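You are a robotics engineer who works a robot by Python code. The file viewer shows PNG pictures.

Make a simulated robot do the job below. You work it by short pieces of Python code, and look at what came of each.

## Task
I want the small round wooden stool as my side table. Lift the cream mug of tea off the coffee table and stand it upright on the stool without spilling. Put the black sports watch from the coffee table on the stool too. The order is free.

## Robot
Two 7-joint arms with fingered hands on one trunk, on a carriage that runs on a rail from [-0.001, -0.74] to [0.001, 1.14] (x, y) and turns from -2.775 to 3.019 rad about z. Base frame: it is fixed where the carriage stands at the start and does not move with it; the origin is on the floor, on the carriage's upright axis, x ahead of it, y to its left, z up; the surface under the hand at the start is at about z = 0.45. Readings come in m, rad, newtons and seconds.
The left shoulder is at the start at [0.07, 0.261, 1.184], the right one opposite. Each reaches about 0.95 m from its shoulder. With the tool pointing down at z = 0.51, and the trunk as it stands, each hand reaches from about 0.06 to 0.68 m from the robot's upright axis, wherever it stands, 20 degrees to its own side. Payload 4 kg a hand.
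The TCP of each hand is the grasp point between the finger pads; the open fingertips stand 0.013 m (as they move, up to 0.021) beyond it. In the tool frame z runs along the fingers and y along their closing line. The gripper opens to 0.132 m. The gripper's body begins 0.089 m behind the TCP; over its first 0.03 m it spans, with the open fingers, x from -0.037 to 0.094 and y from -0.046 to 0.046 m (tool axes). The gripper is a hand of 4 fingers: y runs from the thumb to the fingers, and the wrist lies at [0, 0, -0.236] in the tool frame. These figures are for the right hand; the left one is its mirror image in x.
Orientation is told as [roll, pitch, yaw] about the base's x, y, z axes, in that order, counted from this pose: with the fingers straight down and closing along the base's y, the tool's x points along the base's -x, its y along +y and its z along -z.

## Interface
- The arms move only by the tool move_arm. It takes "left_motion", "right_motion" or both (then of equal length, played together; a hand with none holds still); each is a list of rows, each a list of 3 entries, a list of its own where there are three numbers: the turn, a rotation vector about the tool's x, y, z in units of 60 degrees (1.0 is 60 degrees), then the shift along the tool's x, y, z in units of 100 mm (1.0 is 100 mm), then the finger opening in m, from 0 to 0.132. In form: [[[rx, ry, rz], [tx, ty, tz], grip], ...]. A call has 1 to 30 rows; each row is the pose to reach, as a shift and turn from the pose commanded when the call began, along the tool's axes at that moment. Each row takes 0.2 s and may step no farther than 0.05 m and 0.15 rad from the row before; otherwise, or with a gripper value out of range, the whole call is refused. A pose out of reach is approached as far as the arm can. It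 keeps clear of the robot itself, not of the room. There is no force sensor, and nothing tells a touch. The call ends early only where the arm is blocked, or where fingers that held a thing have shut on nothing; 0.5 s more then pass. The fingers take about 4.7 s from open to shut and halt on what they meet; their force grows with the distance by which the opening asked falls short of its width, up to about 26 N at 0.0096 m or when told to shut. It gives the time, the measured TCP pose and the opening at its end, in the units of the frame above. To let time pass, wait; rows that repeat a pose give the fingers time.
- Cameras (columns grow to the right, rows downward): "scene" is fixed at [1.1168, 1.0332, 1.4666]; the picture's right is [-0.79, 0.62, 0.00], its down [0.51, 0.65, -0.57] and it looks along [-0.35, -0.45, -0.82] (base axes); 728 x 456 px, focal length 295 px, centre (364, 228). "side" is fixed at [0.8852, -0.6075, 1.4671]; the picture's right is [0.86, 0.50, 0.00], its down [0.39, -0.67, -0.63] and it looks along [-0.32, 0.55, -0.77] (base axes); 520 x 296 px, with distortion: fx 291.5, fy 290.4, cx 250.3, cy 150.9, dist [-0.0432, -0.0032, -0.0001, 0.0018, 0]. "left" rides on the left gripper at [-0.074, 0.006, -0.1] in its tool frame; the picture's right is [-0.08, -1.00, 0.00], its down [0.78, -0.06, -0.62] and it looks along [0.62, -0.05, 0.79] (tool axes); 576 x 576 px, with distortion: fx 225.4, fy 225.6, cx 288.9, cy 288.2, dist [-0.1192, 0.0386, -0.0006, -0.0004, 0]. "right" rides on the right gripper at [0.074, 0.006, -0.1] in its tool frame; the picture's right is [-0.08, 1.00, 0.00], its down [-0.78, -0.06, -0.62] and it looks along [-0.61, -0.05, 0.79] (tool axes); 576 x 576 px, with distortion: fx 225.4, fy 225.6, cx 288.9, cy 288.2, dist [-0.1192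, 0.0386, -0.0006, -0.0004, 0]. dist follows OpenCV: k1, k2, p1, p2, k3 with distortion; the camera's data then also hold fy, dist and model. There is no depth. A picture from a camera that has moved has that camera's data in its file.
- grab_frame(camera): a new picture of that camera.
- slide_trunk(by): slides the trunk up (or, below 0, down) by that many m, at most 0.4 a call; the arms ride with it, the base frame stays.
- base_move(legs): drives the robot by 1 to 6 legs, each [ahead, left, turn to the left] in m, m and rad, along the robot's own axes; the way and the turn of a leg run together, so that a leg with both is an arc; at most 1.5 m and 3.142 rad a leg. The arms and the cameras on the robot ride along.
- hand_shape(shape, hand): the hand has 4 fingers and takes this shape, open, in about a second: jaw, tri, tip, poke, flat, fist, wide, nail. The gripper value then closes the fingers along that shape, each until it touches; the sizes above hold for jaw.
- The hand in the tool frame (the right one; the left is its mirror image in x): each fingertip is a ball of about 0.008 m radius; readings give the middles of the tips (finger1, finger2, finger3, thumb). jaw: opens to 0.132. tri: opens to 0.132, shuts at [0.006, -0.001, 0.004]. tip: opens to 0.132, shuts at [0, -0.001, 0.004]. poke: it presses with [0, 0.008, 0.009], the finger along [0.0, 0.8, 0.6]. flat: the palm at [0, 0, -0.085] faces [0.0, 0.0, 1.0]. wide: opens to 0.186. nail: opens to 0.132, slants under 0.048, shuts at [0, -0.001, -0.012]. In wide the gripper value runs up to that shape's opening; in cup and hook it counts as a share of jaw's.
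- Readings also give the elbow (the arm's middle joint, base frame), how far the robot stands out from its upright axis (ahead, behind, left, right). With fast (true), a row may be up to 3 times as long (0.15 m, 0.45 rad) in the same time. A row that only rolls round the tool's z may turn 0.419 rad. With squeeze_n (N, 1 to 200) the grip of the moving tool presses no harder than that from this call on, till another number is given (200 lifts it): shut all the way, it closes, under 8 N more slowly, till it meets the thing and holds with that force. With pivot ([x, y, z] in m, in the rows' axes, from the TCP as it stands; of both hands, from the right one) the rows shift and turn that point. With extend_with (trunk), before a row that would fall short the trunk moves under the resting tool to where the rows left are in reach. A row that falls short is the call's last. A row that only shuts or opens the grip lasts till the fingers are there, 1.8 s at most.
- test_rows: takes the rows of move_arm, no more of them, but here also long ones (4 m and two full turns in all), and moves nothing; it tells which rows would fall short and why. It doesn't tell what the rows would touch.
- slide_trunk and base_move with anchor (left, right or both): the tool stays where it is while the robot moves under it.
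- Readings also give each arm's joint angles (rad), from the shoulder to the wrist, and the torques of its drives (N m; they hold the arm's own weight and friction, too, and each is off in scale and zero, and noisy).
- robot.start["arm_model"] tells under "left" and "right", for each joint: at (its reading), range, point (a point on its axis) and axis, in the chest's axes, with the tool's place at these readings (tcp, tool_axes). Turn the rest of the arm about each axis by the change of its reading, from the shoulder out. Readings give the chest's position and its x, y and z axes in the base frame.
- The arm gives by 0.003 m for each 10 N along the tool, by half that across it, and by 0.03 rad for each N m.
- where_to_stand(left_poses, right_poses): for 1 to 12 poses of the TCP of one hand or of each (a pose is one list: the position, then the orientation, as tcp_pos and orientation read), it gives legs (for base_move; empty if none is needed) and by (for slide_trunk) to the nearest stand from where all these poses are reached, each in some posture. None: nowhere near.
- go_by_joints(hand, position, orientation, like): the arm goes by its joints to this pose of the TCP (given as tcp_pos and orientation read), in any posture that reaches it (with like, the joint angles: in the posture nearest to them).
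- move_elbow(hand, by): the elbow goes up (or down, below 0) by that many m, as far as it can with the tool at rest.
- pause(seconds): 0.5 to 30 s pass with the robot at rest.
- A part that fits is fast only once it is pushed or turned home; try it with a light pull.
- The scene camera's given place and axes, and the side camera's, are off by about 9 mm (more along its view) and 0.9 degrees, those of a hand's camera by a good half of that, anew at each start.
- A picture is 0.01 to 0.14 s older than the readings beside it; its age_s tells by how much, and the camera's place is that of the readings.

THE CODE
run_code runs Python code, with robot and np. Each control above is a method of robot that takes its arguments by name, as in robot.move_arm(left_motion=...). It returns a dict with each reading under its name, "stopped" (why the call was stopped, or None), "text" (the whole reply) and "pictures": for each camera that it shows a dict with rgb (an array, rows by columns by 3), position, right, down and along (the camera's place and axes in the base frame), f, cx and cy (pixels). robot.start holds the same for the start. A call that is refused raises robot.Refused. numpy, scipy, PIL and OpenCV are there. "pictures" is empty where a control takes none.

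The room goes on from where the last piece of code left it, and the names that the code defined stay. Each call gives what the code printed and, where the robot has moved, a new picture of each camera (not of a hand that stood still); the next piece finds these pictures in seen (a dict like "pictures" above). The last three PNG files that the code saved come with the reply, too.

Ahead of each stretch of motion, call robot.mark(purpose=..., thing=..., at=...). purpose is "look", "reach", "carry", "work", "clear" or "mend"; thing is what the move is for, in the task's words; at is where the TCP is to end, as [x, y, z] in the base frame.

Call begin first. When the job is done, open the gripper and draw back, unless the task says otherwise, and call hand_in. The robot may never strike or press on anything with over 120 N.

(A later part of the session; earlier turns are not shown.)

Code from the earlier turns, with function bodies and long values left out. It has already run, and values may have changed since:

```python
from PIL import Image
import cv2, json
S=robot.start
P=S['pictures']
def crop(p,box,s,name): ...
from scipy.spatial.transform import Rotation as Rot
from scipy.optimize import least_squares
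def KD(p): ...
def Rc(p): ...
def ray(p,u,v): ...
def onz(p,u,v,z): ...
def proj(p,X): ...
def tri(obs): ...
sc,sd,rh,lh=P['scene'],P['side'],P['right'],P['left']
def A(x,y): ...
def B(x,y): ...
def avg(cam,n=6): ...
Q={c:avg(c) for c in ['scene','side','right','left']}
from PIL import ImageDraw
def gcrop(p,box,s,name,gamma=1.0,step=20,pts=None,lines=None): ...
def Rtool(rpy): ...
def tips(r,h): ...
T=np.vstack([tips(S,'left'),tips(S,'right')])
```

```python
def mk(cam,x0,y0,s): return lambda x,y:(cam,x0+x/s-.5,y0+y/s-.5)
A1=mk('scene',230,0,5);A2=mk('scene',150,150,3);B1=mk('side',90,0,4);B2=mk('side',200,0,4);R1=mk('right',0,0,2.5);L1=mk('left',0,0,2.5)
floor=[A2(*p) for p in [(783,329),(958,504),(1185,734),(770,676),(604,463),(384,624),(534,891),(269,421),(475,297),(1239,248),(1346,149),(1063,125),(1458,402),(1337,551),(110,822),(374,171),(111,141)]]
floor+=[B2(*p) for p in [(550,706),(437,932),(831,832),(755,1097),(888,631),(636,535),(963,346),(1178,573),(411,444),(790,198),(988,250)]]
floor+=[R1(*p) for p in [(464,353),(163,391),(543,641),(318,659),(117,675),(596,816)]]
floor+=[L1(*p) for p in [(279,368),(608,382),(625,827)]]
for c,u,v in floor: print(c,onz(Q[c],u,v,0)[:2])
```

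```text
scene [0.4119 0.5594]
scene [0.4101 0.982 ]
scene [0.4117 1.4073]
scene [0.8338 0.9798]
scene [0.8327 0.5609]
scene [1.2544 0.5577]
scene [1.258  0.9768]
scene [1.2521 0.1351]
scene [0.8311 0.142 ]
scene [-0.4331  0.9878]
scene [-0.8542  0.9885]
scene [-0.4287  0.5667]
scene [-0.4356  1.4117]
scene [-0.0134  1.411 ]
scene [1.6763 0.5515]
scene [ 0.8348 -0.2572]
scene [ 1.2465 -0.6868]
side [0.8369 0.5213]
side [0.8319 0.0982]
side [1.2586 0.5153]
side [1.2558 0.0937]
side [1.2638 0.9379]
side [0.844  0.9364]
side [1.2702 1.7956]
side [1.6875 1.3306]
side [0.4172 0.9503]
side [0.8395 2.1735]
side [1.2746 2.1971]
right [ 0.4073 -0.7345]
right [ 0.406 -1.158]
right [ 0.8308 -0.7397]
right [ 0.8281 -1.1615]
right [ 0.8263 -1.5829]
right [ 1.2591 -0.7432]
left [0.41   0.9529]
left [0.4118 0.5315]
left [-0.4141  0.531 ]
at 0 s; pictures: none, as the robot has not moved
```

```python
fl=[]
for c,u,v in floor:
    X=onz(Q[c],u,v,0); i=round((X[0]-.41)/.421); j=round((X[1]-.535)/.421)
    fl.append((c,u,v,i,j))
feat={
 'pink1':[A1(632,891),B1(772,536),L1(1130,173)],
 'pink2':[A1(677,879),B1(742,513),L1(1047,313)],
 'pink3':[A1(714,916),B1(772,486),L1(928,290)],
 'pink4':[A1(665,940),B1(805,509),L1(984,110)],
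 'box1':[A1(526,911),B1(826,593)],'box2':[A1(641,1010),B1(876,507)],
 'box3':[A1(846,877),L1(808,556)],'box4':[A1(730,789),B1(625,515),L1(1082,568)],
 'lip':[A1(738,824),B1(679,482),L1(1025,492)],
 'Tor1':[A1(497,935),B1(820,647)],'Tor2':[A1(375,1011),B1(941,697)],'Tor3':[A1(466,1111),B1(987,605)],
 'sn1':[A1(270,656),B1(570,979),R1(888,706)],'sn2':[A1(362,621),B1(472,913),R1(916,561)],
 'sn3':[A1(394,659),B1(522,852),R1(1031,564)],'sn4':[A1(301,695),B1(619,915),R1(988,706)],
 'snc':[A1(331,655),B1(545,913),R1(955,640)],
 'Tc1':[A1(70,674),R1(688,832)],'Tc2':[A1(497,1172),B1(1016,574)],'Tc3':[A1(503,492),B1(116,920)],
 'Tco1':[A1(183,770),B1(755,1009),R1(933,810)],'Tco2':[A1(252,729),B1(661,977),R1(932,734)],
 'can':[B1(618,380),L1(877,748)],
}
known=[(A1(379,377),T[4]),(A1(360,384),T[5]),(A1(340,390),T[6]),(A1(286,325),T[7]),
       (A1(913,829),T[0]),(A1(936,814),T[1]),(A1(957,800),T[2]),(B1(193,941),T[7]),(B1(713,329),T[3])]
cams=['scene','side','right','left']
def corr(p,x):
    q=dict(p);R0=Rc(p);R=R0@Rot.from_rotvec(x[:3]).as_matrix()
    q['right'],q['down'],q['along']=R.T; q['position']=np.array(p['position'])+R0@x[3:6]; return q
names=list(feat)
X0=[tri([(Q[c],u,v) for c,u,v in feat[n]])[0] for n in names]
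x0=np.concatenate([np.zeros(24),[.41,.53,.421,0,.44],np.ravel(X0)])
def res(x,show=False):
    C={c:corr(Q[c],x[6*k:6*k+6]) for k,c in enumerate(cams)}
    r=[]
    for k,c in enumerate(cams):
        f=1 if k<2 else .55
        r+=list(x[6*k:6*k+3]/(.011*f))+list(x[6*k+3:6*k+6]/(np.array([.006,.006,.01])*f))
    gx,gy,gp,ga,tz=x[24:29]
    for c,u,v,i,j in fl:
        X=[gx+gp*(i*np.cos(ga)-j*np.sin(ga)),gy+gp*(i*np.sin(ga)+j*np.cos(ga)),0]
        e=proj(C[c],X)[0]-[u,v]; r+=list(e/.4)
        if show and np.abs(e).max()>1: print('fl',c,i,j,e)
    for k,n in enumerate(names):
        X=x[29+3*k:32+3*k]
        for c,u,v in feat[n]:
            e=proj(C[c],X)[0]-[u,v]; r+=list(e/.6)
            if show and np.abs(e).max()>1: print(n,c,e)
        if n[0]=='T': r.append((X[2]-tz)/.002)
        if show: print(n,X)
    for (c,u,v),X in known:
        e=proj(C[c],X)[0]-[u,v]; r+=list(e/.7)
        if show: print('tip',c,e)
    return np.array(r)
sol=least_squares(res,x0,loss='soft_l1',f_scale=1.5,x_scale=.01)
res(sol.x,True); print(sol.x[:24].reshape(4,6),sol.x[24:29])
CX={c:sol.x[6*k:6*k+6] for k,c in enumerate(cams)}
C={c:corr(Q[c],CX[c]) for c in cams}
```

```text
fl scene 1 -2 [-0.4775 -1.7246]
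fl side 2 3 [-0.3133  1.3544]
fl side 3 2 [ 0.1716 -1.9494]
fl side 1 4 [ 2.0477 -0.8049]
fl left -2 0 [0.4854 1.2228]
pink1 [0.5605 0.2361 0.5062]
pink2 [0.5149 0.2492 0.5054]
pink3 side [-1.457  -0.0819]
pink3 [0.5176 0.3049 0.5039]
pink4 [0.5732 0.2988 0.5021]
box1 [0.6467 0.193  0.5019]
box2 [0.6364 0.3479 0.4962]
box3 [0.3887 0.3377 0.499 ]
box4 [0.3994 0.1794 0.505 ]
lip [0.4411 0.2405 0.5242]
Tor1 [0.6614 0.1596 0.4509]
Tor2 [0.8002 0.1668 0.45  ]
Tor3 [0.7978 0.3131 0.45  ]
sn1 [ 0.6384 -0.3041  0.4855]
sn2 [ 0.5286 -0.297   0.4844]
sn3 [ 0.5341 -0.2222  0.4835]
sn4 [ 0.6439 -0.2287  0.4847]
snc [ 0.5857 -0.2637  0.4858]
Tc1 [ 0.8064 -0.4712  0.4482]
Tc2 [0.8109 0.3796 0.4484]
Tc3 [ 0.2353 -0.4652  0.4499]
Tco1 side [0.1606 1.064 ]
Tco1 [ 0.7868 -0.2369  0.4526]
Tco2 [ 0.6978 -0.2517  0.45  ]
can [0.3202 0.3002 0.5801]
tip scene [ 0.1534 -0.3105]
tip scene [-0.1032 -0.4282]
tip scene [ 0.0408 -0.0951]
tip scene [ 0.0192 -0.0973]
tip scene [ 0.0724 -0.5134]
tip scene [-0.1367 -0.0475]
tip scene [-0.0565  0.2715]
tip side [0.4136 0.2323]
tip side [0.0453 0.0112]
[[ 0.014  -0.0083  0.0013 -0.0047 -0.0001  0.0038]
 [ 0.0025 -0.0031 -0.0068  0.0043 -0.0004  0.0023]
 [ 0.0054 -0.0012 -0.0042 -0.0013  0.0013  0.0023]
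 [-0.0042 -0.0001  0.0064  0.0002  0.0039 -0.0046]] [ 0.409   0.5296  0.4229 -0.0024  0.45  ]
at 0 s; pictures: none, as the robot has not moved
```

```python
gcrop(C['side'],(265,165,305,210),22,'a.png',1.0,step=5)
gcrop(C['scene'],(285,142,325,180),22,'b.png',1.0,step=5)
gcrop(C['side'],(330,68,400,120),16,'c.png',0.8,step=10)
```

```text
at 0 s; pictures: a.png, b.png, c.png
```

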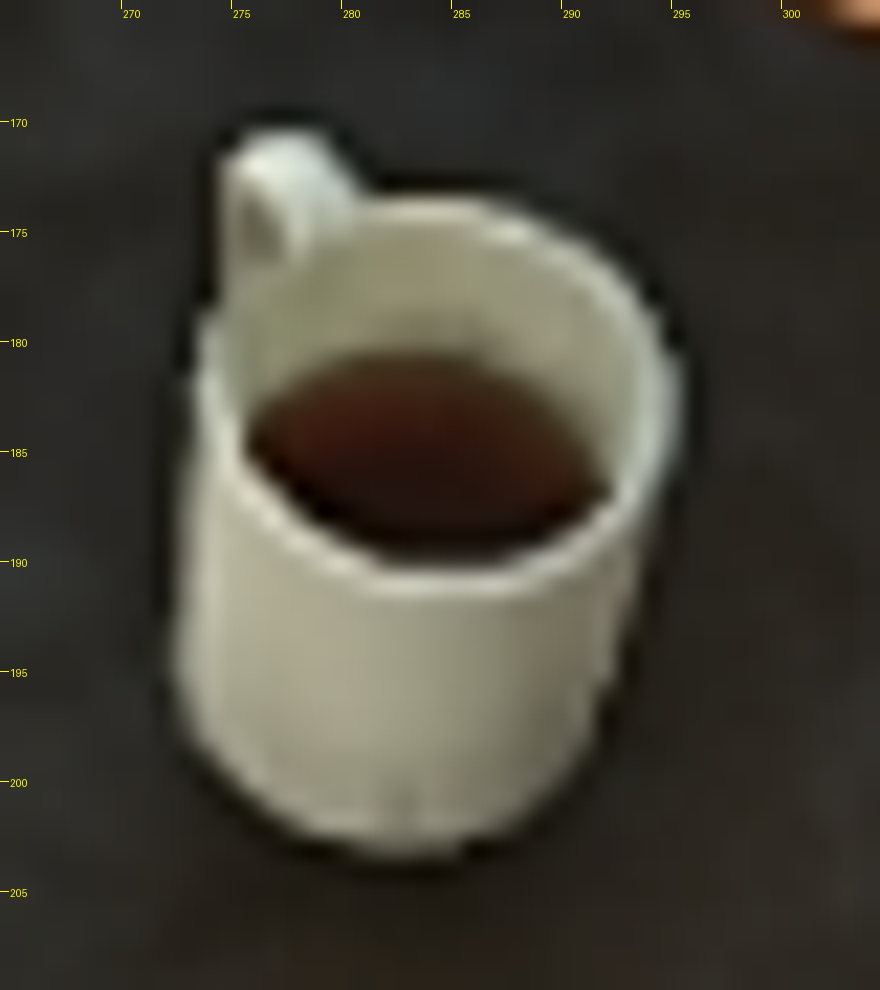

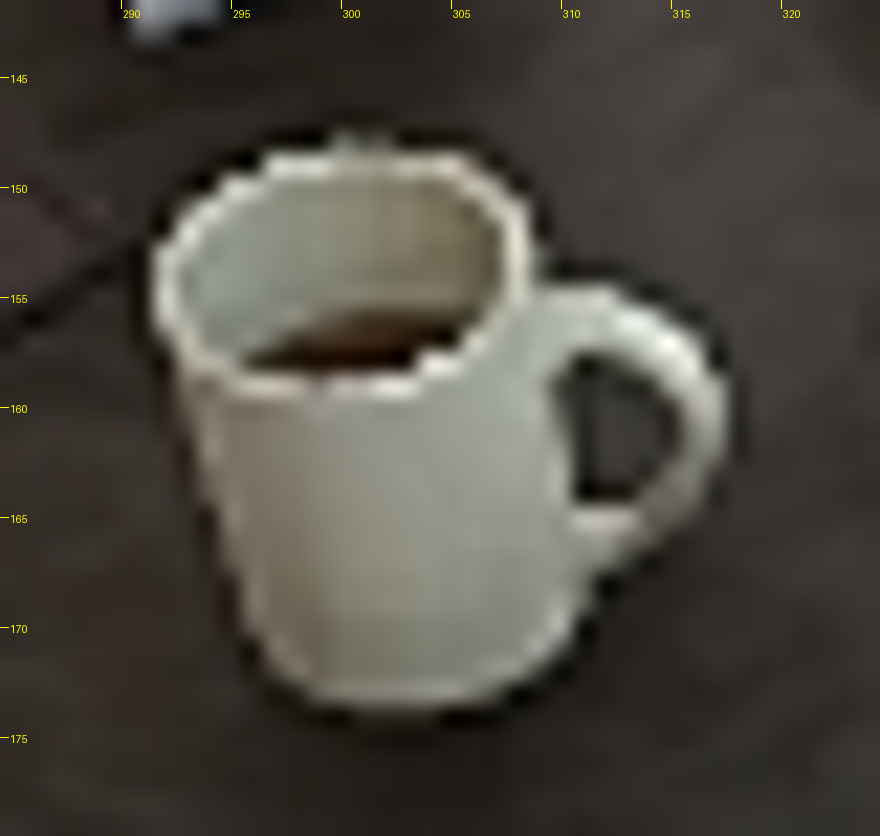

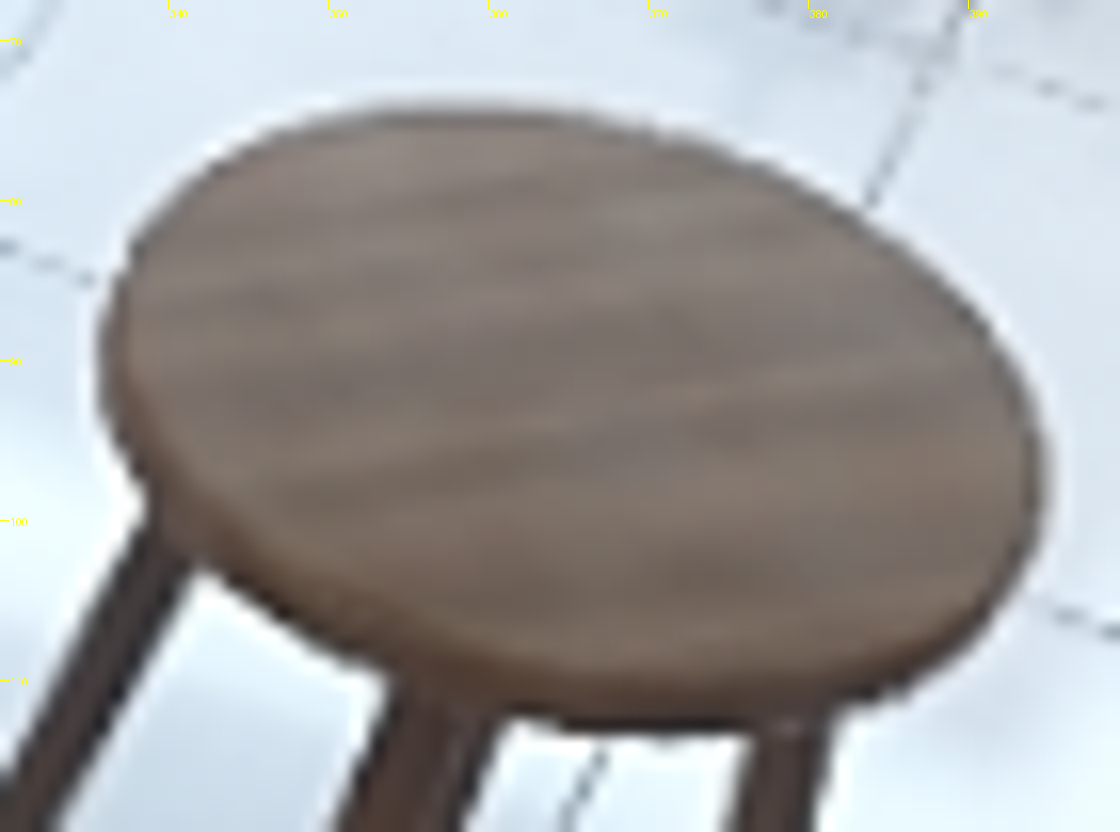

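```python
def fitc(obs,x0,z=None,CC=None):
    CC=CC or C
    def f(x):
        zz=x[2] if z is None else z
        return [np.linalg.norm(onz(CC[c],u,v,zz)[:2]-x[:2])-x[3] for c,u,v in obs]
    s=least_squares(f,x0); 
    if z is not None: s.x[2]=z
    return s.x,np.std(s.fun)
Ms=mk('side',265,165,22);Mc=mk('scene',285,142,22);Ss=mk('side',330,68,16);Sc=mk('scene',340,255,7)
rim=[Ms(*p) for p in [(430,208),(512,231),(600,283),(660,390),(625,510),(540,570),(450,586),(340,565),(270,518),(225,455),(210,370)]]+[Mc(*p) for p in [(165,280),(187,230),(290,165),(450,165),(515,235),(505,310),(435,365),(330,387),(250,385),(185,345)]]
print('rim',fitc(rim,[.69,-.02,.54,.04]))
base=[Ms(*p) for p in [(195,740),(240,795),(310,840),(410,858),(500,830),(570,765)]]+[Mc(*p) for p in [(262,650),(320,698),(400,707),(490,693),(560,645)]]
print('base',fitc(base,[.69,-.02,.45,.04]),fitc(base,[.69,-.02,.45,.04],z=.45))
tea=[Ms(*p) for p in [(248,425),(300,375),(400,350),(500,365),(570,410),(610,480)]]
for z in (.49,.5,.51): print('tea',fitc(tea,[.69,-.02,.45,.04],z=z))
print('handle',tri([(C[c],u,v) for c,u,v in [Ms(270,160),Mc(682,345)]]))
st=[Ss(*p) for p in [(130,245),(215,160),(330,115),(470,103),(620,120),(760,160),(870,215),(980,310),(1040,420)]]+[Sc(*p) for p in [(119,380),(140,275),(200,185),(300,120),(410,100),(540,125),(650,200),(720,305),(748,420)]]
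print('stool',fitc(st,[.79,.82,.45,.16]))
st2=[Ss(*p) for p in [(160,440),(260,540),(400,625),(560,675),(720,685),(860,665),(970,600)]]
print('stool',fitc(st+st2,[.79,.82,.45,.16]))
def circ(x,y,z,r,n=60):
    t=np.linspace(0,2*np.pi,n); return np.c_[x+r*np.cos(t),y+r*np.sin(t),np.full(n,z)]
gcrop(C['side'],(172,248,212,282),22,'a.png',.5,step=5)
gcrop(C['scene'],(272,105,302,130),28,'b.png',.5,step=5)
gcrop(C['right'],(250,210,315,270),14,'c.png',0.5,step=10)
```

```text
rim (array([ 0.692 , -0.0206,  0.5448,  0.0382]), np.float64(0.000540433974508783))
base (array([ 0.6916, -0.021 ,  0.4524,  0.0377]), np.float64(0.0004085046967616657)) (array([ 0.6918, -0.0216,  0.45  ,  0.0362]), np.float64(0.0006631157502199862))
tea (array([ 0.6896, -0.0092,  0.49  ,  0.0351]), np.float64(0.0003376457971873851))
tea (array([ 0.6916, -0.0153,  0.5   ,  0.0347]), np.float64(0.0003341847985887053))
tea (array([ 0.6936, -0.0214,  0.51  ,  0.0344]), np.float64(0.0003307237997651588))
handle (array([0.6388, 0.0229, 0.5243]), [0.0011, 0.0011])
stool (array([0.7893, 0.806 , 0.4472, 0.1576]), np.float64(0.0006877197377009888))
stool (array([0.7889, 0.8054, 0.4485, 0.1565]), np.float64(0.0011767281198277666))
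at 0 s; pictures: a.png, b.png, c.png
```

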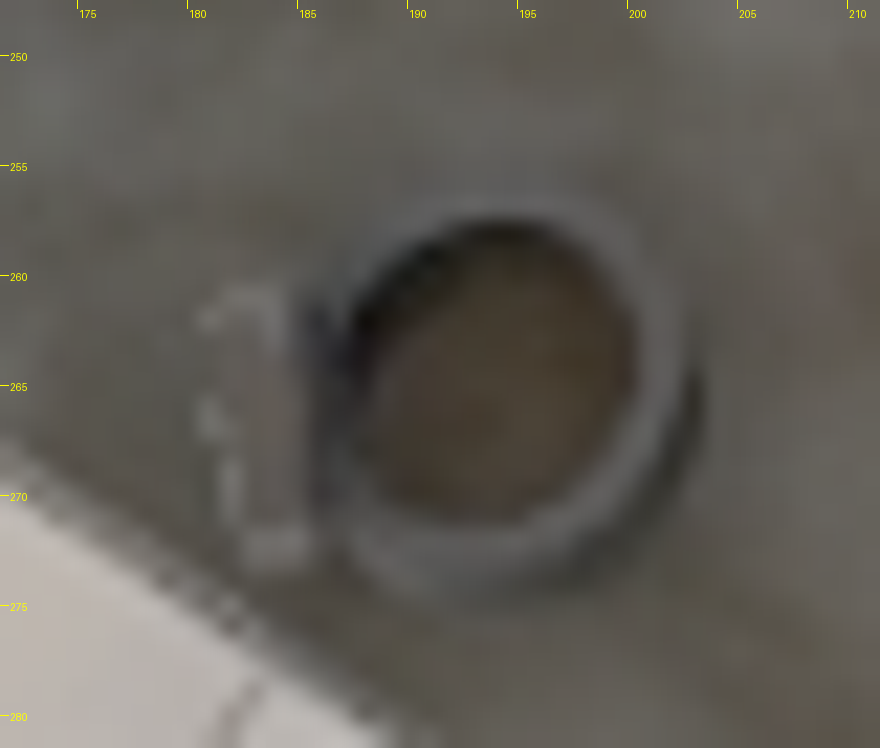

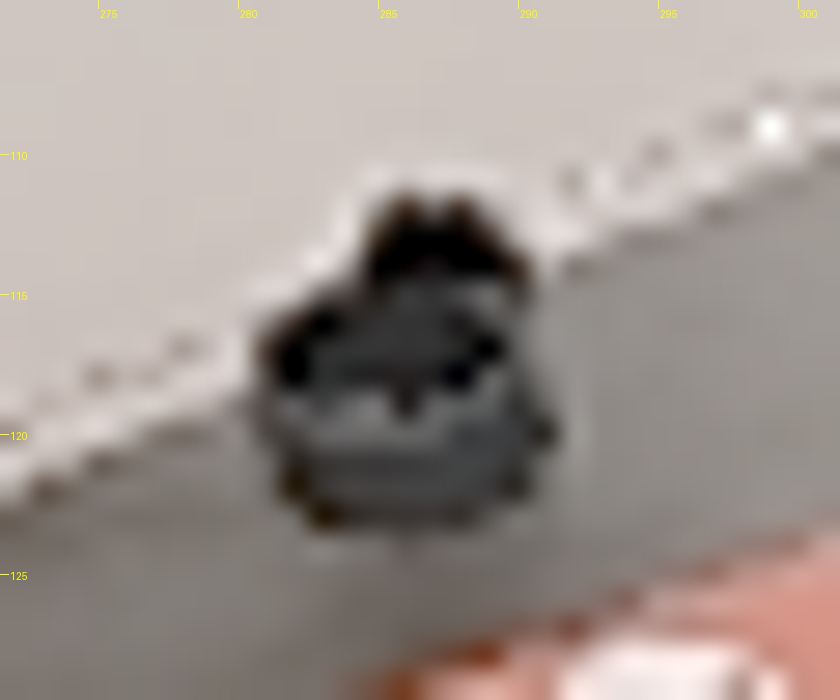

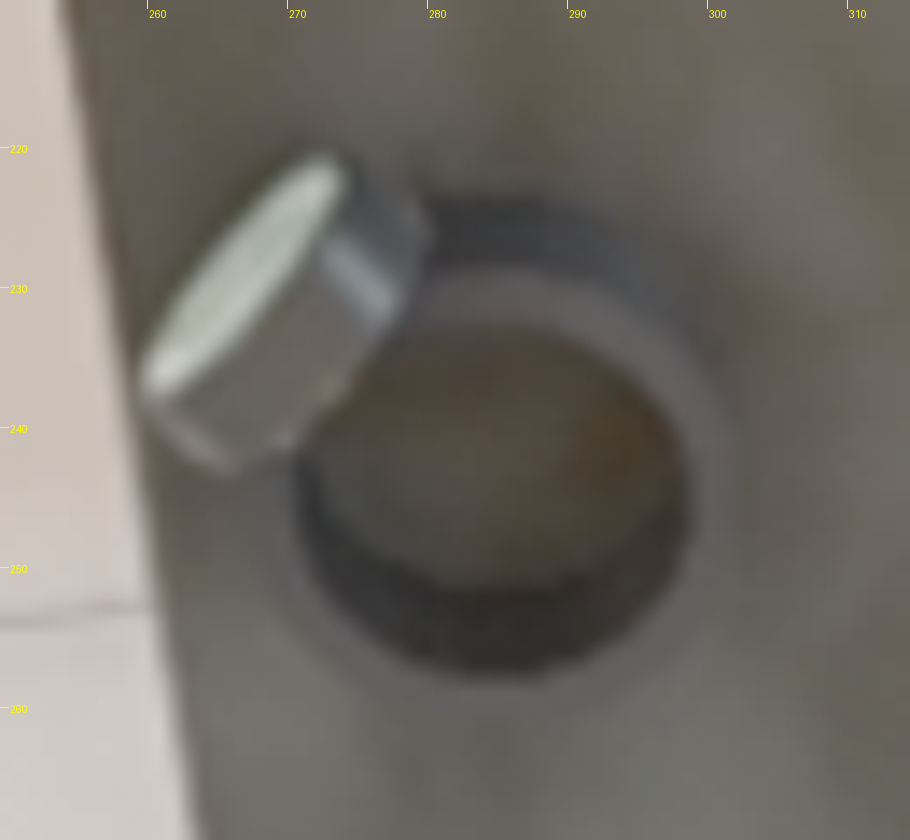

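```python
Ws=mk('side',172,248,22);Wr=mk('right',250,210,14);Wc=mk('scene',272,105,28)
inner=[Ws(*p) for p in [(350,320),(400,255),(500,215),(590,250),(638,350),(610,450),(550,505),(470,525),(390,500)]]+[Wr(*p) for p in [(293,480),(320,590),(400,660),(490,682),(600,650),(670,580),(693,490),(660,400),(580,340),(490,322)]]
w,e=fitc(inner,[.56,-.42,.47,.025]);print(w,e)
for c,u,v in inner: print(c,onz(C[c],u,v,w[2])[:2]-w[:2])
for z in (.47,.475,.49):
    print(z,[onz(C[c],u,v,z)[:2] for c,u,v in [Wr(330,152),Wr(143,395),Wr(432,220),Wr(235,475),Ws(205,295),Ws(235,570),Ws(300,290),Ws(315,570)]])
print('top of case',tri([(C[c],u,v) for c,u,v in [Wr(300,350),Ws(255,430),Wc(432,205)]]))
print('face',onz(C['right'],*Wr(242,277)[1:],.47))
```

```text
[ 0.563  -0.4256  0.474   0.0236] 0.0003416699356863138
side [-0.0225 -0.0049]
side [-0.0221  0.0071]
side [-0.0127  0.0201]
side [0.0026 0.0229]
side [0.0181 0.0144]
side [ 0.0235 -0.    ]
side [ 0.0206 -0.0113]
side [ 0.0121 -0.02  ]
side [-0.0005 -0.0233]
right [-0.0054 -0.0233]
right [ 0.0096 -0.0218]
right [ 0.02   -0.0131]
right [ 0.0239 -0.0023]
right [0.0204 0.0115]
right [0.0113 0.0206]
right [-0.0005  0.024 ]
right [-0.0125  0.0207]
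right [-0.0207  0.0119]
right [-0.0236  0.0017]
0.47 [array([ 0.5192, -0.4403]), array([ 0.5472, -0.4658]), array([ 0.5281, -0.4296]), array([ 0.5584, -0.4563]), array([ 0.5174, -0.4384]), array([ 0.5475, -0.4687]), array([ 0.5295, -0.4301]), array([ 0.5579, -0.4624])]
0.475 [array([ 0.5173, -0.4398]), array([ 0.5449, -0.4649]), array([ 0.5261, -0.4293]), array([ 0.5559, -0.4556]), array([ 0.5193, -0.4392]), array([ 0.5492, -0.4693]), array([ 0.5313, -0.431 ]), array([ 0.5595, -0.4631])]
0.49 [array([ 0.5117, -0.4382]), array([ 0.538 , -0.4622]), array([ 0.5201, -0.4282]), array([ 0.5486, -0.4533]), array([ 0.5249, -0.4417]), array([ 0.5544, -0.4714]), array([ 0.5367, -0.4336]), array([ 0.5645, -0.4652])]
top of case (array([ 0.5387, -0.4492,  0.4821]), [0.0041, 0.0039, 0.0026])
face [ 0.5333 -0.4522  0.47  ]
at 0 s; pictures: none, as the robot has not moved
```

```python
from scipy.spatial.transform import Slerp
from scipy.interpolate import CubicSpline
last=S
def pose(h,r=None):
    r=r or last; return np.array(r[h+'_tcp_pos'],float),Rtool(r[h+'_orientation'])
def bez(Pts,s):
    Pts=[np.array(p,float) for p in Pts]
    while len(Pts)>1: Pts=[a*(1-s)+b*s for a,b in zip(Pts[:-1],Pts[1:])]
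    return Pts[0]
def rows(h,ctrl,R1,g0,g1,n,start=None,gend=1.0):
    p0,R0=start or pose(h)
    if R1 is None: R1=R0
    ss=np.linspace(0,1,400); path=np.array([bez([p0]+list(ctrl),s) for s in ss])
    L=np.r_[0,np.cumsum(np.linalg.norm(np.diff(path,axis=0),axis=1))]
    rv=Rot.from_matrix(R0.T@R1).as_rotvec(); out=[]
    for k in range(1,n+1):
        e=.5-.5*np.cos(np.pi*k/n)
        p=np.array([np.interp(e*L[-1],L,path[:,i]) for i in range(3)])
        out.append([(rv*e/np.radians(60)).tolist(),(R0.T@(p-p0)/.1).tolist(),float(g0+(g1-g0)*min(1,k/n/gend))])
    return out
def show(r):
    global last; last=r; print(r['text'])
mug=np.array([.692,-.021]); oL=[0,np.radians(-25),np.radians(-39)]; RL=Rtool(oL)
gL=np.r_[mug,.512]-.0045*RL[:,2]; preL=gL-.085*RL[:,2]; print(gL,preL)
m1=rows('left',[preL+[0,0,.15]],RL,.132,.115,16)
print(robot.test_rows(left_motion=m1)['text'])
oR=[0,0,np.radians(42)]
print(robot.where_to_stand(left_poses=[list(gL)+oL],right_poses=[[.563,-.4256,.467]+oR])['text'])
print(robot.where_to_stand(left_poses=[[.785,.86,.516]+oL])['text'])
print(robot.where_to_stand(left_poses=[[.78,.86,.516]+oL],right_poses=[[.75,.745,.467]+oR])['text'])
```

```text
[ 0.6905 -0.0198  0.5161] [0.6626 0.0028 0.5931]
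every row is in reach
left fingertips at the last pose, as now bent (base frame): [[0.725, 0.045, 0.747], [0.709, 0.058, 0.737], [0.693, 0.071, 0.728], [0.614, -0.059, 0.738]]
legs: [[-0.0001, -0.0761, 0.0]]
by: -0.4
legs: [[0.0006, 0.5239, 0.0], [0.0, 0.0, -0.524]]
by: -0.3
legs: None
by: None
at 0 s; pictures: scene, side
```

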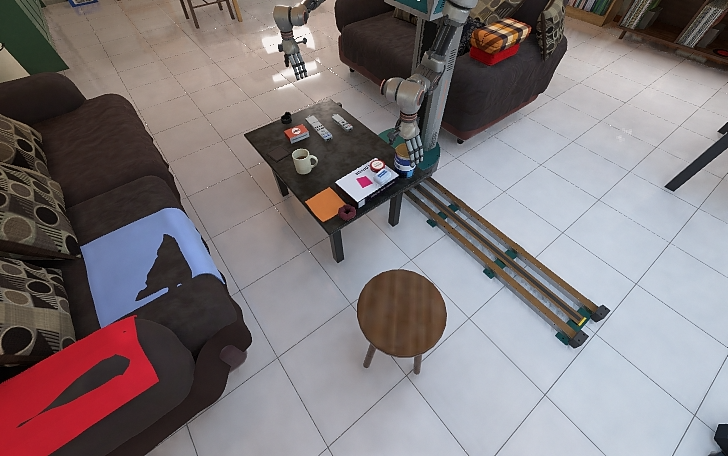

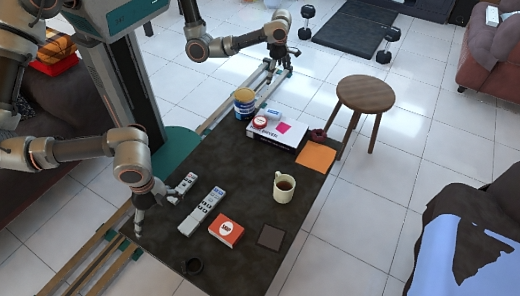

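```python
def longrows(h,poses,g=.1):
    p0,R0=pose(h)
    return [[(Rot.from_matrix(R0.T@R).as_rotvec()/np.radians(60)).tolist(),(R0.T@(np.array(p)-p0)/.1).tolist(),g] for p,R in poses]
def rel(p,R,yb,psi,dz):
    Z=Rot.from_euler('z',-psi).as_matrix(); return Z@(np.array(p)-[0,yb,dz]),Z@R
RR=Rtool(oR)
def t1(h,poses): return robot.test_rows(**{h+'_motion':longrows(h,poses)})['text'].split('\n')[0][:260]
for dz in (-.15,-.2):
    print(dz,'mug',t1('left',[rel(preL,RL,0,0,dz),rel(gL,RL,0,0,dz)]))
    print(dz,'watch',t1('right',[rel([.563,-.4256,.467],RR,0,0,dz)]))
    for yb,psi in ((.65,0),(.7,-.2),(.7,-.35)):
        print(dz,yb,psi,'mug place',t1('left',[rel(preL,RL,0,0,dz),rel([.785,.86,.516],RL,yb,psi,dz)]))
    for yb,psi in ((.8,.5),(.85,.65),(.85,.8)):
        print(dz,yb,psi,'watch place',t1('right',[rel([.755,.745,.467],Rtool([0,0,oR[2]+psi]),yb,psi,dz)]))
```

```text
-0.15 mug every row is in reach
-0.15 watch every row is in reach
-0.15 0.65 0 mug place every row is in reach
-0.15 0.7 -0.2 mug place every row is in reach
-0.15 0.7 -0.35 mug place every row is in reach
-0.15 0.8 0.5 watch place every row is in reach
-0.15 0.85 0.65 watch place every row is in reach
-0.15 0.85 0.8 watch place every row is in reach
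-0.2 mug every row is in reach
-0.2 watch every row is in reach
-0.2 0.65 0 mug place every row is in reach
-0.2 0.7 -0.2 mug place every row is in reach
-0.2 0.7 -0.35 mug place every row is in reach
-0.2 0.8 0.5 watch place every row is in reach
-0.2 0.85 0.65 watch place every row is in reach
-0.2 0.85 0.8 watch place every row is in reach
at 0 s; pictures: scene, side
```

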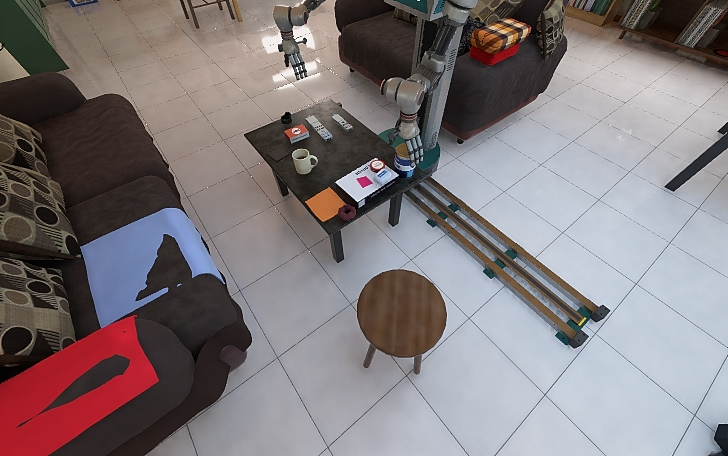

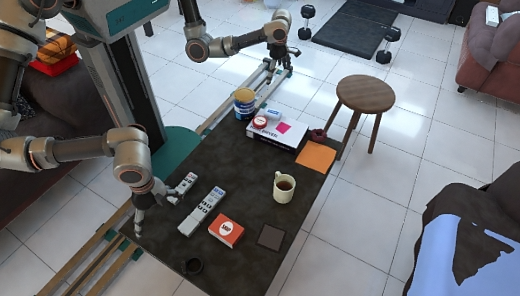

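```python
robot.mark(purpose='reach',thing='cream mug of tea',at=gL.tolist())
r=robot.move_arm(left_motion=m1); show(r); pic1=r['pictures']
if r['stopped'] is None and np.linalg.norm(np.array(r['left_tcp_pos'])-preL-[0,0,.15])<.01 and r['left_elbow'][2]>.83:
    show(robot.slide_trunk(by=-.15))
```

```text
t: 3.7
left_tcp_pos: [0.6601, 0.0015, 0.7403]
left_orientation: [-0.001, -0.435, -0.681]
left_opening: 0.1161
left_shape: jaw
left_fingertips: [[-0.0231, 0.0635, 0.0062], [-0.0003, 0.0636, 0.0068], [0.023, 0.0639, 0.0059], [0.0009, -0.0638, 0.0047]]
left_joint angles: [0.518, -0.173, -0.515, 1.374, 0.171, -1.471, 1.463]
left_joint torques: [16.76, -5.67, 1.0, 8.01, -0.84, 0.56, -0.06]
left_elbow: [0.2727, 0.1821, 0.8797]
right_tcp_pos: [0.4628, -0.4091, 0.7161]
right_orientation: [0.001, 0.0, 0.002]
right_opening: 0.1318
right_shape: jaw
right_fingertips: [[0.0233, 0.074, 0.0057], [-0.0001, 0.0739, 0.0047], [-0.0231, 0.0753, 0.0044], [0.0001, -0.0749, 0.0038]]
right_joint angles: [0.272, 0.972, -0.646, 2.011, 0.923, -1.562, -0.852]
right_joint torques: [6.7, 10.68, 8.12, 3.7, -0.59, 0.16, -0.05]
right_elbow: [0.157, -0.5586, 0.971]
left joints allow a turn about the tool's z of: [5.934, 0.0]
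trunk travel left (down, up): [-0.662, 0.278]
robot x, y, heading: [0.0007, 0.0011, 0.001]
stands out: [0.732, 0.219, 1.35, 0.95]
chest position: [-0.0003, -0.0001, 1.1841]
chest axes: [[1.0, 0.0, 0.0], [0.0, 1.0, -0.0002], [0.0, 0.0002, 1.0]]
t: 6.1
left_tcp_pos: [0.661, 0.0021, 0.5923]
left_orientation: [-0.003, -0.437, -0.683]
left_opening: 0.113
left_shape: jaw
left_fingertips: [[-0.0235, 0.0646, 0.0047], [-0.0006, 0.0653, 0.005], [0.023, 0.0652, 0.0055], [0.0001, -0.0676, 0.0038]]
left_joint angles: [0.517, -0.173, -0.511, 1.375, 0.169, -1.471, 1.459]
left_joint torques: [17.23, -6.6, 0.62, 7.41, -0.92, 0.5, -0.01]
left_elbow: [0.2725, 0.1807, 0.7295]
right_tcp_pos: [0.4619, -0.408, 0.5654]
right_orientation: [0.001, 0.0, 0.002]
right_opening: 0.1318
right_shape: jaw
right_fingertips: [[0.0233, 0.074, 0.0057], [-0.0001, 0.0739, 0.0047], [-0.0231, 0.0753, 0.0044], [0.0001, -0.0749, 0.0038]]
right_joint angles: [0.271, 0.972, -0.644, 2.014, 0.923, -1.566, -0.85]
right_joint torques: [6.66, 9.34, 8.1, 3.77, -0.62, 0.22, -0.11]
right_elbow: [0.1526, -0.5575, 0.8219]
trunk travel left (down, up): [-0.512, 0.428]
robot x, y, heading: [0.0007, 0.0011, 0.001]
stands out: [0.732, 0.218, 1.35, 0.95]
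chest position: [0.0005, -0.0002, 1.0334]
chest axes: [[1.0, 0.0, 0.0003], [0.0, 1.0, -0.0001], [-0.0003, 0.0001, 1.0]]
at 6 s; pictures: scene, right, left, side
```

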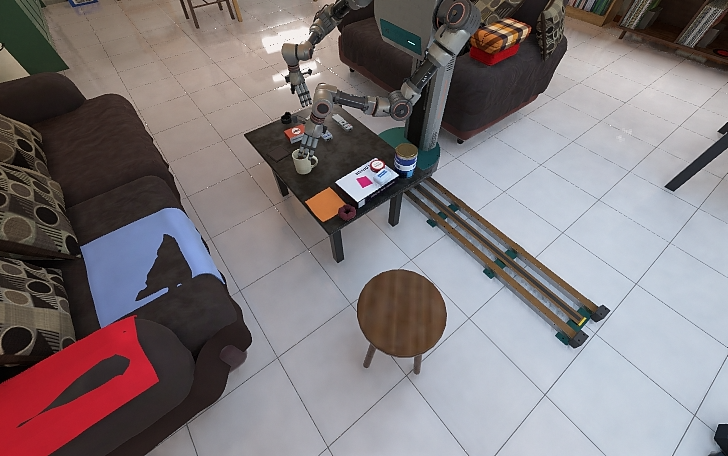

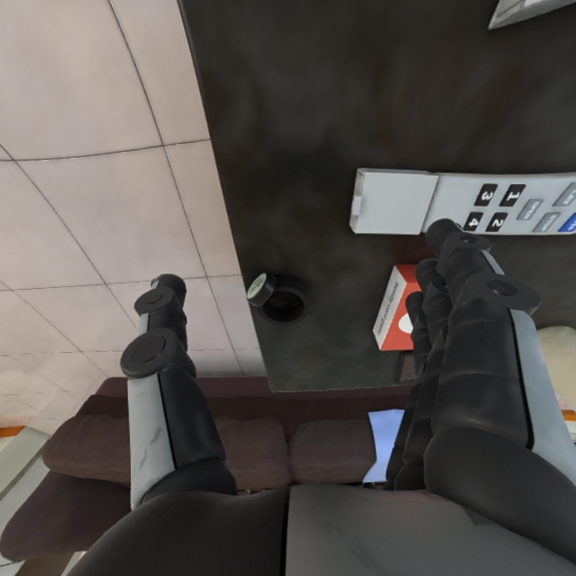

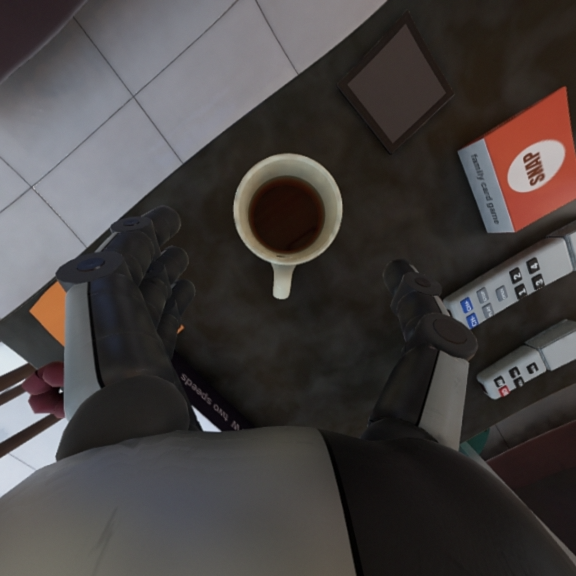

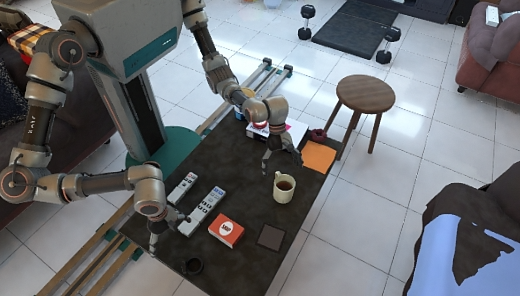

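```python
Q2={c:avg(c,3) for c in ['left','right']}
C2={c:corr(Q2[c],CX[c]) for c in Q2}
pl=C2['left']
gcrop(pl,(200,120,380,320),5,'a.png',.8,lines=[proj(pl,circ(.692,-.021,.545,.04))])
p1=corr(pic1['left'],CX['left'])
gcrop(p1,(220,160,360,300),6,'b.png',.8,lines=[proj(p1,circ(.692,-.021,.545,.04))])
pr=C2['right']
gcrop(pr,(235,255,325,335),11,'c.png',.5,step=10,lines=[proj(pr,circ(.563,-.4256,.474,.0236)),proj(pr,circ(.563,-.4256,.474,.03))])
```

```text
left [0. 0. 0.]
right [0. 0. 0.]
Traceback (most recent call last):
  File "code13", line 6, in <module>
    p1=corr(pic1['left'],CX['left'])
            ~~~~^^^^^^^^
KeyError: 'left'
at 6 s; pictures: a.png
```

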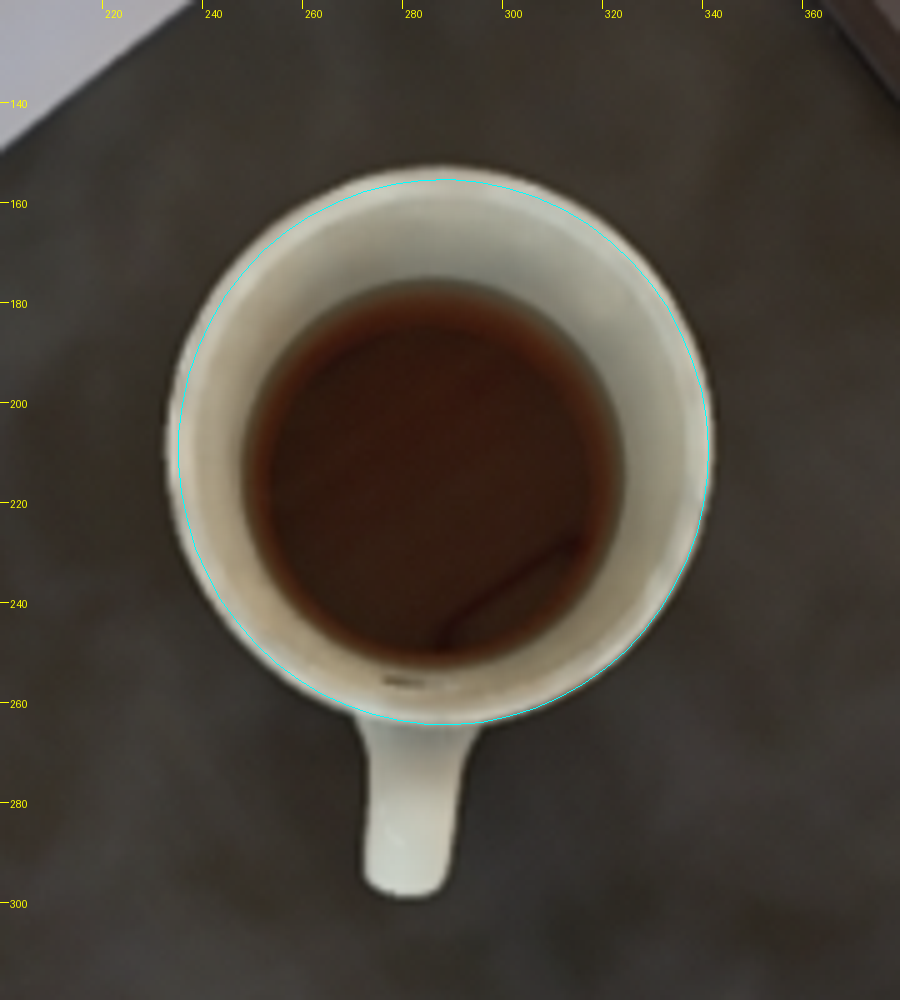

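```python
mug=np.array([.6927,-.021]); gL=np.r_[mug,.512]-.0045*RL[:,2]+.001*RL[:,1]
m=rows('left',[gL],RL,.115,.103,7,start=(np.array([.6607,.0018,.5915]),RL))
r=robot.move_arm(left_motion=m); show(r); r_mug_open=r
if r['stopped'] is None and np.linalg.norm(np.array(r['left_tcp_pos'])-gL)<.005:
    show(robot.move_arm(left_motion=[[[0,0,0],[0,0,0],0.0]],squeeze_n=20)); r_mug_grip=last
```

```text
t: 7.9
left_tcp_pos: [0.6915, -0.018, 0.5169]
left_orientation: [-0.003, -0.437, -0.683]
left_opening: 0.1011
left_shape: jaw
left_fingertips: [[-0.0232, 0.0571, 0.0047], [-0.0006, 0.0573, 0.0055], [0.023, 0.0574, 0.0046], [-0.0001, -0.0589, 0.0039]]
left_joint angles: [0.606, -0.22, -0.536, 0.981, 0.192, -1.175, 1.442]
left_joint torques: [18.56, -6.38, 0.62, 8.33, -0.97, 0.4, 0.06]
left_elbow: [0.2959, 0.1653, 0.7523]
right_tcp_pos: [0.4622, -0.4077, 0.5656]
right_orientation: [0.001, 0.0, 0.002]
right_opening: 0.1318
right_shape: jaw
right_fingertips: [[0.0233, 0.074, 0.0057], [-0.0001, 0.0739, 0.0047], [-0.0231, 0.0753, 0.0044], [0.0001, -0.0749, 0.0038]]
right_joint angles: [0.271, 0.97, -0.644, 2.012, 0.922, -1.564, -0.852]
right_joint torques: [6.81, 10.45, 8.48, 3.66, -0.57, 0.16, -0.05]
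right_elbow: [0.1526, -0.5575, 0.8219]
left joints allow a turn about the tool's z of: [5.585, 0.0]
trunk travel left (down, up): [-0.512, 0.428]
robot x, y, heading: [0.0007, 0.0011, 0.001]
stands out: [0.758, 0.219, 1.35, 0.95]
chest position: [0.0008, -0.0003, 1.0334]
chest axes: [[1.0, 0.0, 0.0001], [0.0, 1.0, 0.0], [-0.0001, 0.0, 1.0]]
t: 10.3
left_tcp_pos: [0.6911, -0.0184, 0.5164]
left_orientation: [-0.002, -0.434, -0.683]
left_opening: 0.0668
left_shape: jaw
left_fingertips: [[-0.0235, 0.0356, 0.0055], [0.0002, 0.0414, 0.0045], [0.023, 0.0372, 0.0047], [0.0003, -0.0473, 0.0032]]
left_joint angles: [0.604, -0.22, -0.536, 0.981, 0.19, -1.175, 1.443]
left_joint torques: [19.17, -6.34, 0.93, 7.6, -1.16, 0.57, 0.05]
left_elbow: [0.2959, 0.1653, 0.7523]
right_tcp_pos: [0.4621, -0.4078, 0.5654]
right_orientation: [0.001, 0.0, 0.002]
right_opening: 0.1318
right_shape: jaw
right_fingertips: [[0.0233, 0.074, 0.0057], [-0.0001, 0.0739, 0.0047], [-0.0231, 0.0753, 0.0044], [0.0001, -0.0749, 0.0038]]
right_joint angles: [0.271, 0.97, -0.644, 2.012, 0.922, -1.564, -0.852]
right_joint torques: [6.93, 10.03, 8.09, 4.09, -0.55, 0.13, -0.06]
right_elbow: [0.1528, -0.5573, 0.823]
left joints allow a turn about the tool's z of: [5.585, 0.0]
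trunk travel left (down, up): [-0.512, 0.428]
robot x, y, heading: [0.0007, 0.0011, 0.001]
stands out: [0.748, 0.219, 1.35, 0.95]
chest position: [0.0008, -0.0004, 1.0334]
chest axes: [[1.0, -0.0001, 0.0], [0.0001, 1.0, 0.0001], [0.0, -0.0001, 1.0]]
at 10 s; pictures: scene, left, side
```

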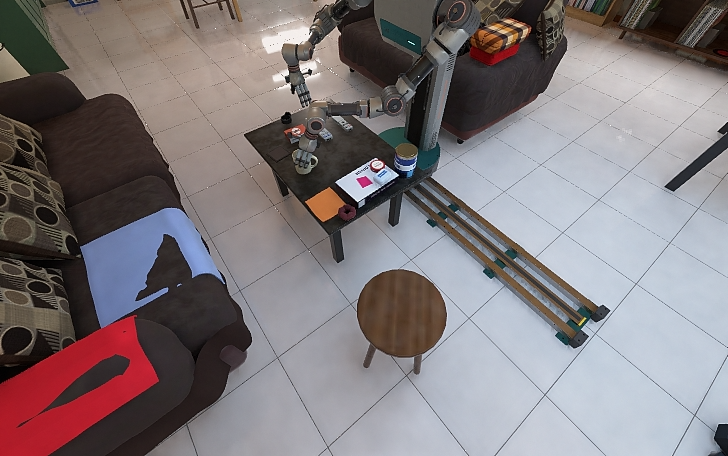

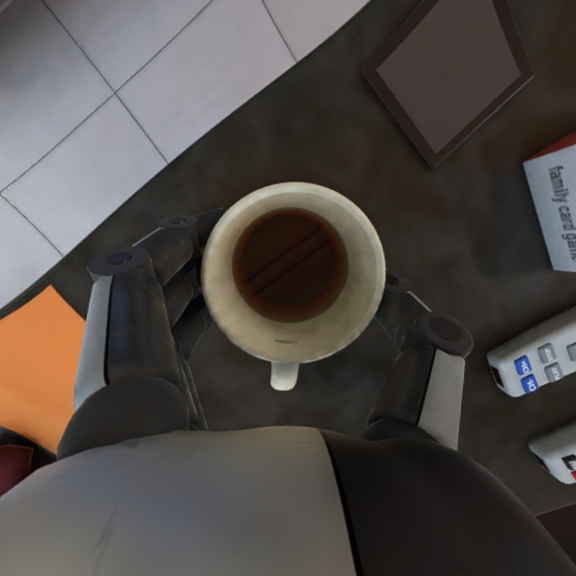

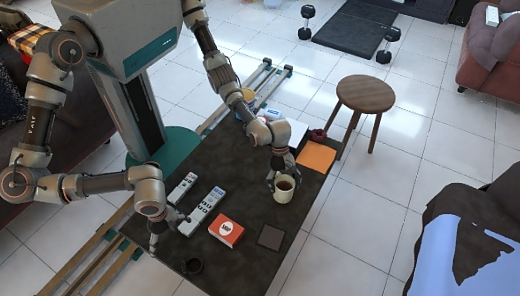

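```python
pg=avg('left',3)
top=np.array([.705,.03,.625])
robot.mark(purpose='carry',thing='cream mug of tea',at=top.tolist())
p0=np.array([.6912,-.0184,.5164])
m=rows('left',[p0+[0,0,.09],top],RL,0,0,9,start=(p0,RL))
show(robot.move_arm(left_motion=m))
pu=avg('left',3)
Image.fromarray(np.hstack([pg['rgb'][150:420,150:450],pu['rgb'][150:420,150:450]]).astype(np.uint8)).resize((1500,675),Image.BICUBIC).save('a.png')
pr=C2['right']
gcrop(pr,(235,255,325,335),11,'c.png',.5,step=10,lines=[proj(pr,circ(.563,-.4256,.474,.0236)),proj(pr,circ(.563,-.4256,.474,.03))])
```

```text
left [0. 0. 0.]
t: 12.5
left_tcp_pos: [0.7058, 0.0305, 0.6269]
left_orientation: [-0.003, -0.437, -0.683]
left_opening: 0.0667
left_shape: jaw
left_fingertips: [[-0.0235, 0.0356, 0.0055], [0.0002, 0.0414, 0.0045], [0.023, 0.0372, 0.0047], [0.0003, -0.0473, 0.0032]]
left_joint angles: [0.649, -0.15, -0.457, 1.283, 0.244, -1.494, 1.412]
left_joint torques: [22.87, -6.49, 1.08, 9.32, -0.94, 0.97, -0.02]
left_elbow: [0.3108, 0.1934, 0.7608]
right_tcp_pos: [0.4624, -0.4078, 0.5652]
right_orientation: [0.001, 0.0, 0.002]
right_opening: 0.1318
right_shape: jaw
right_fingertips: [[0.0233, 0.074, 0.0057], [-0.0001, 0.0739, 0.0047], [-0.0231, 0.0753, 0.0044], [0.0001, -0.0749, 0.0038]]
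right_joint angles: [0.271, 0.972, -0.644, 2.012, 0.922, -1.564, -0.852]
right_joint torques: [7.52, 9.42, 8.23, 4.09, -0.58, 0.12, -0.03]
right_elbow: [0.1548, -0.5574, 0.8213]
left joints allow a turn about the tool's z of: [5.236, -0.524]
trunk travel left (down, up): [-0.512, 0.428]
robot x, y, heading: [0.0007, 0.0011, 0.001]
stands out: [0.764, 0.219, 1.35, 0.95]
chest position: [-0.0, -0.0005, 1.0338]
chest axes: [[1.0, 0.0, -0.0005], [0.0, 1.0, 0.0], [0.0005, 0.0, 1.0]]
left [0. 0. 0.]
at 12 s; pictures: scene, left, side, a.png, c.png
```

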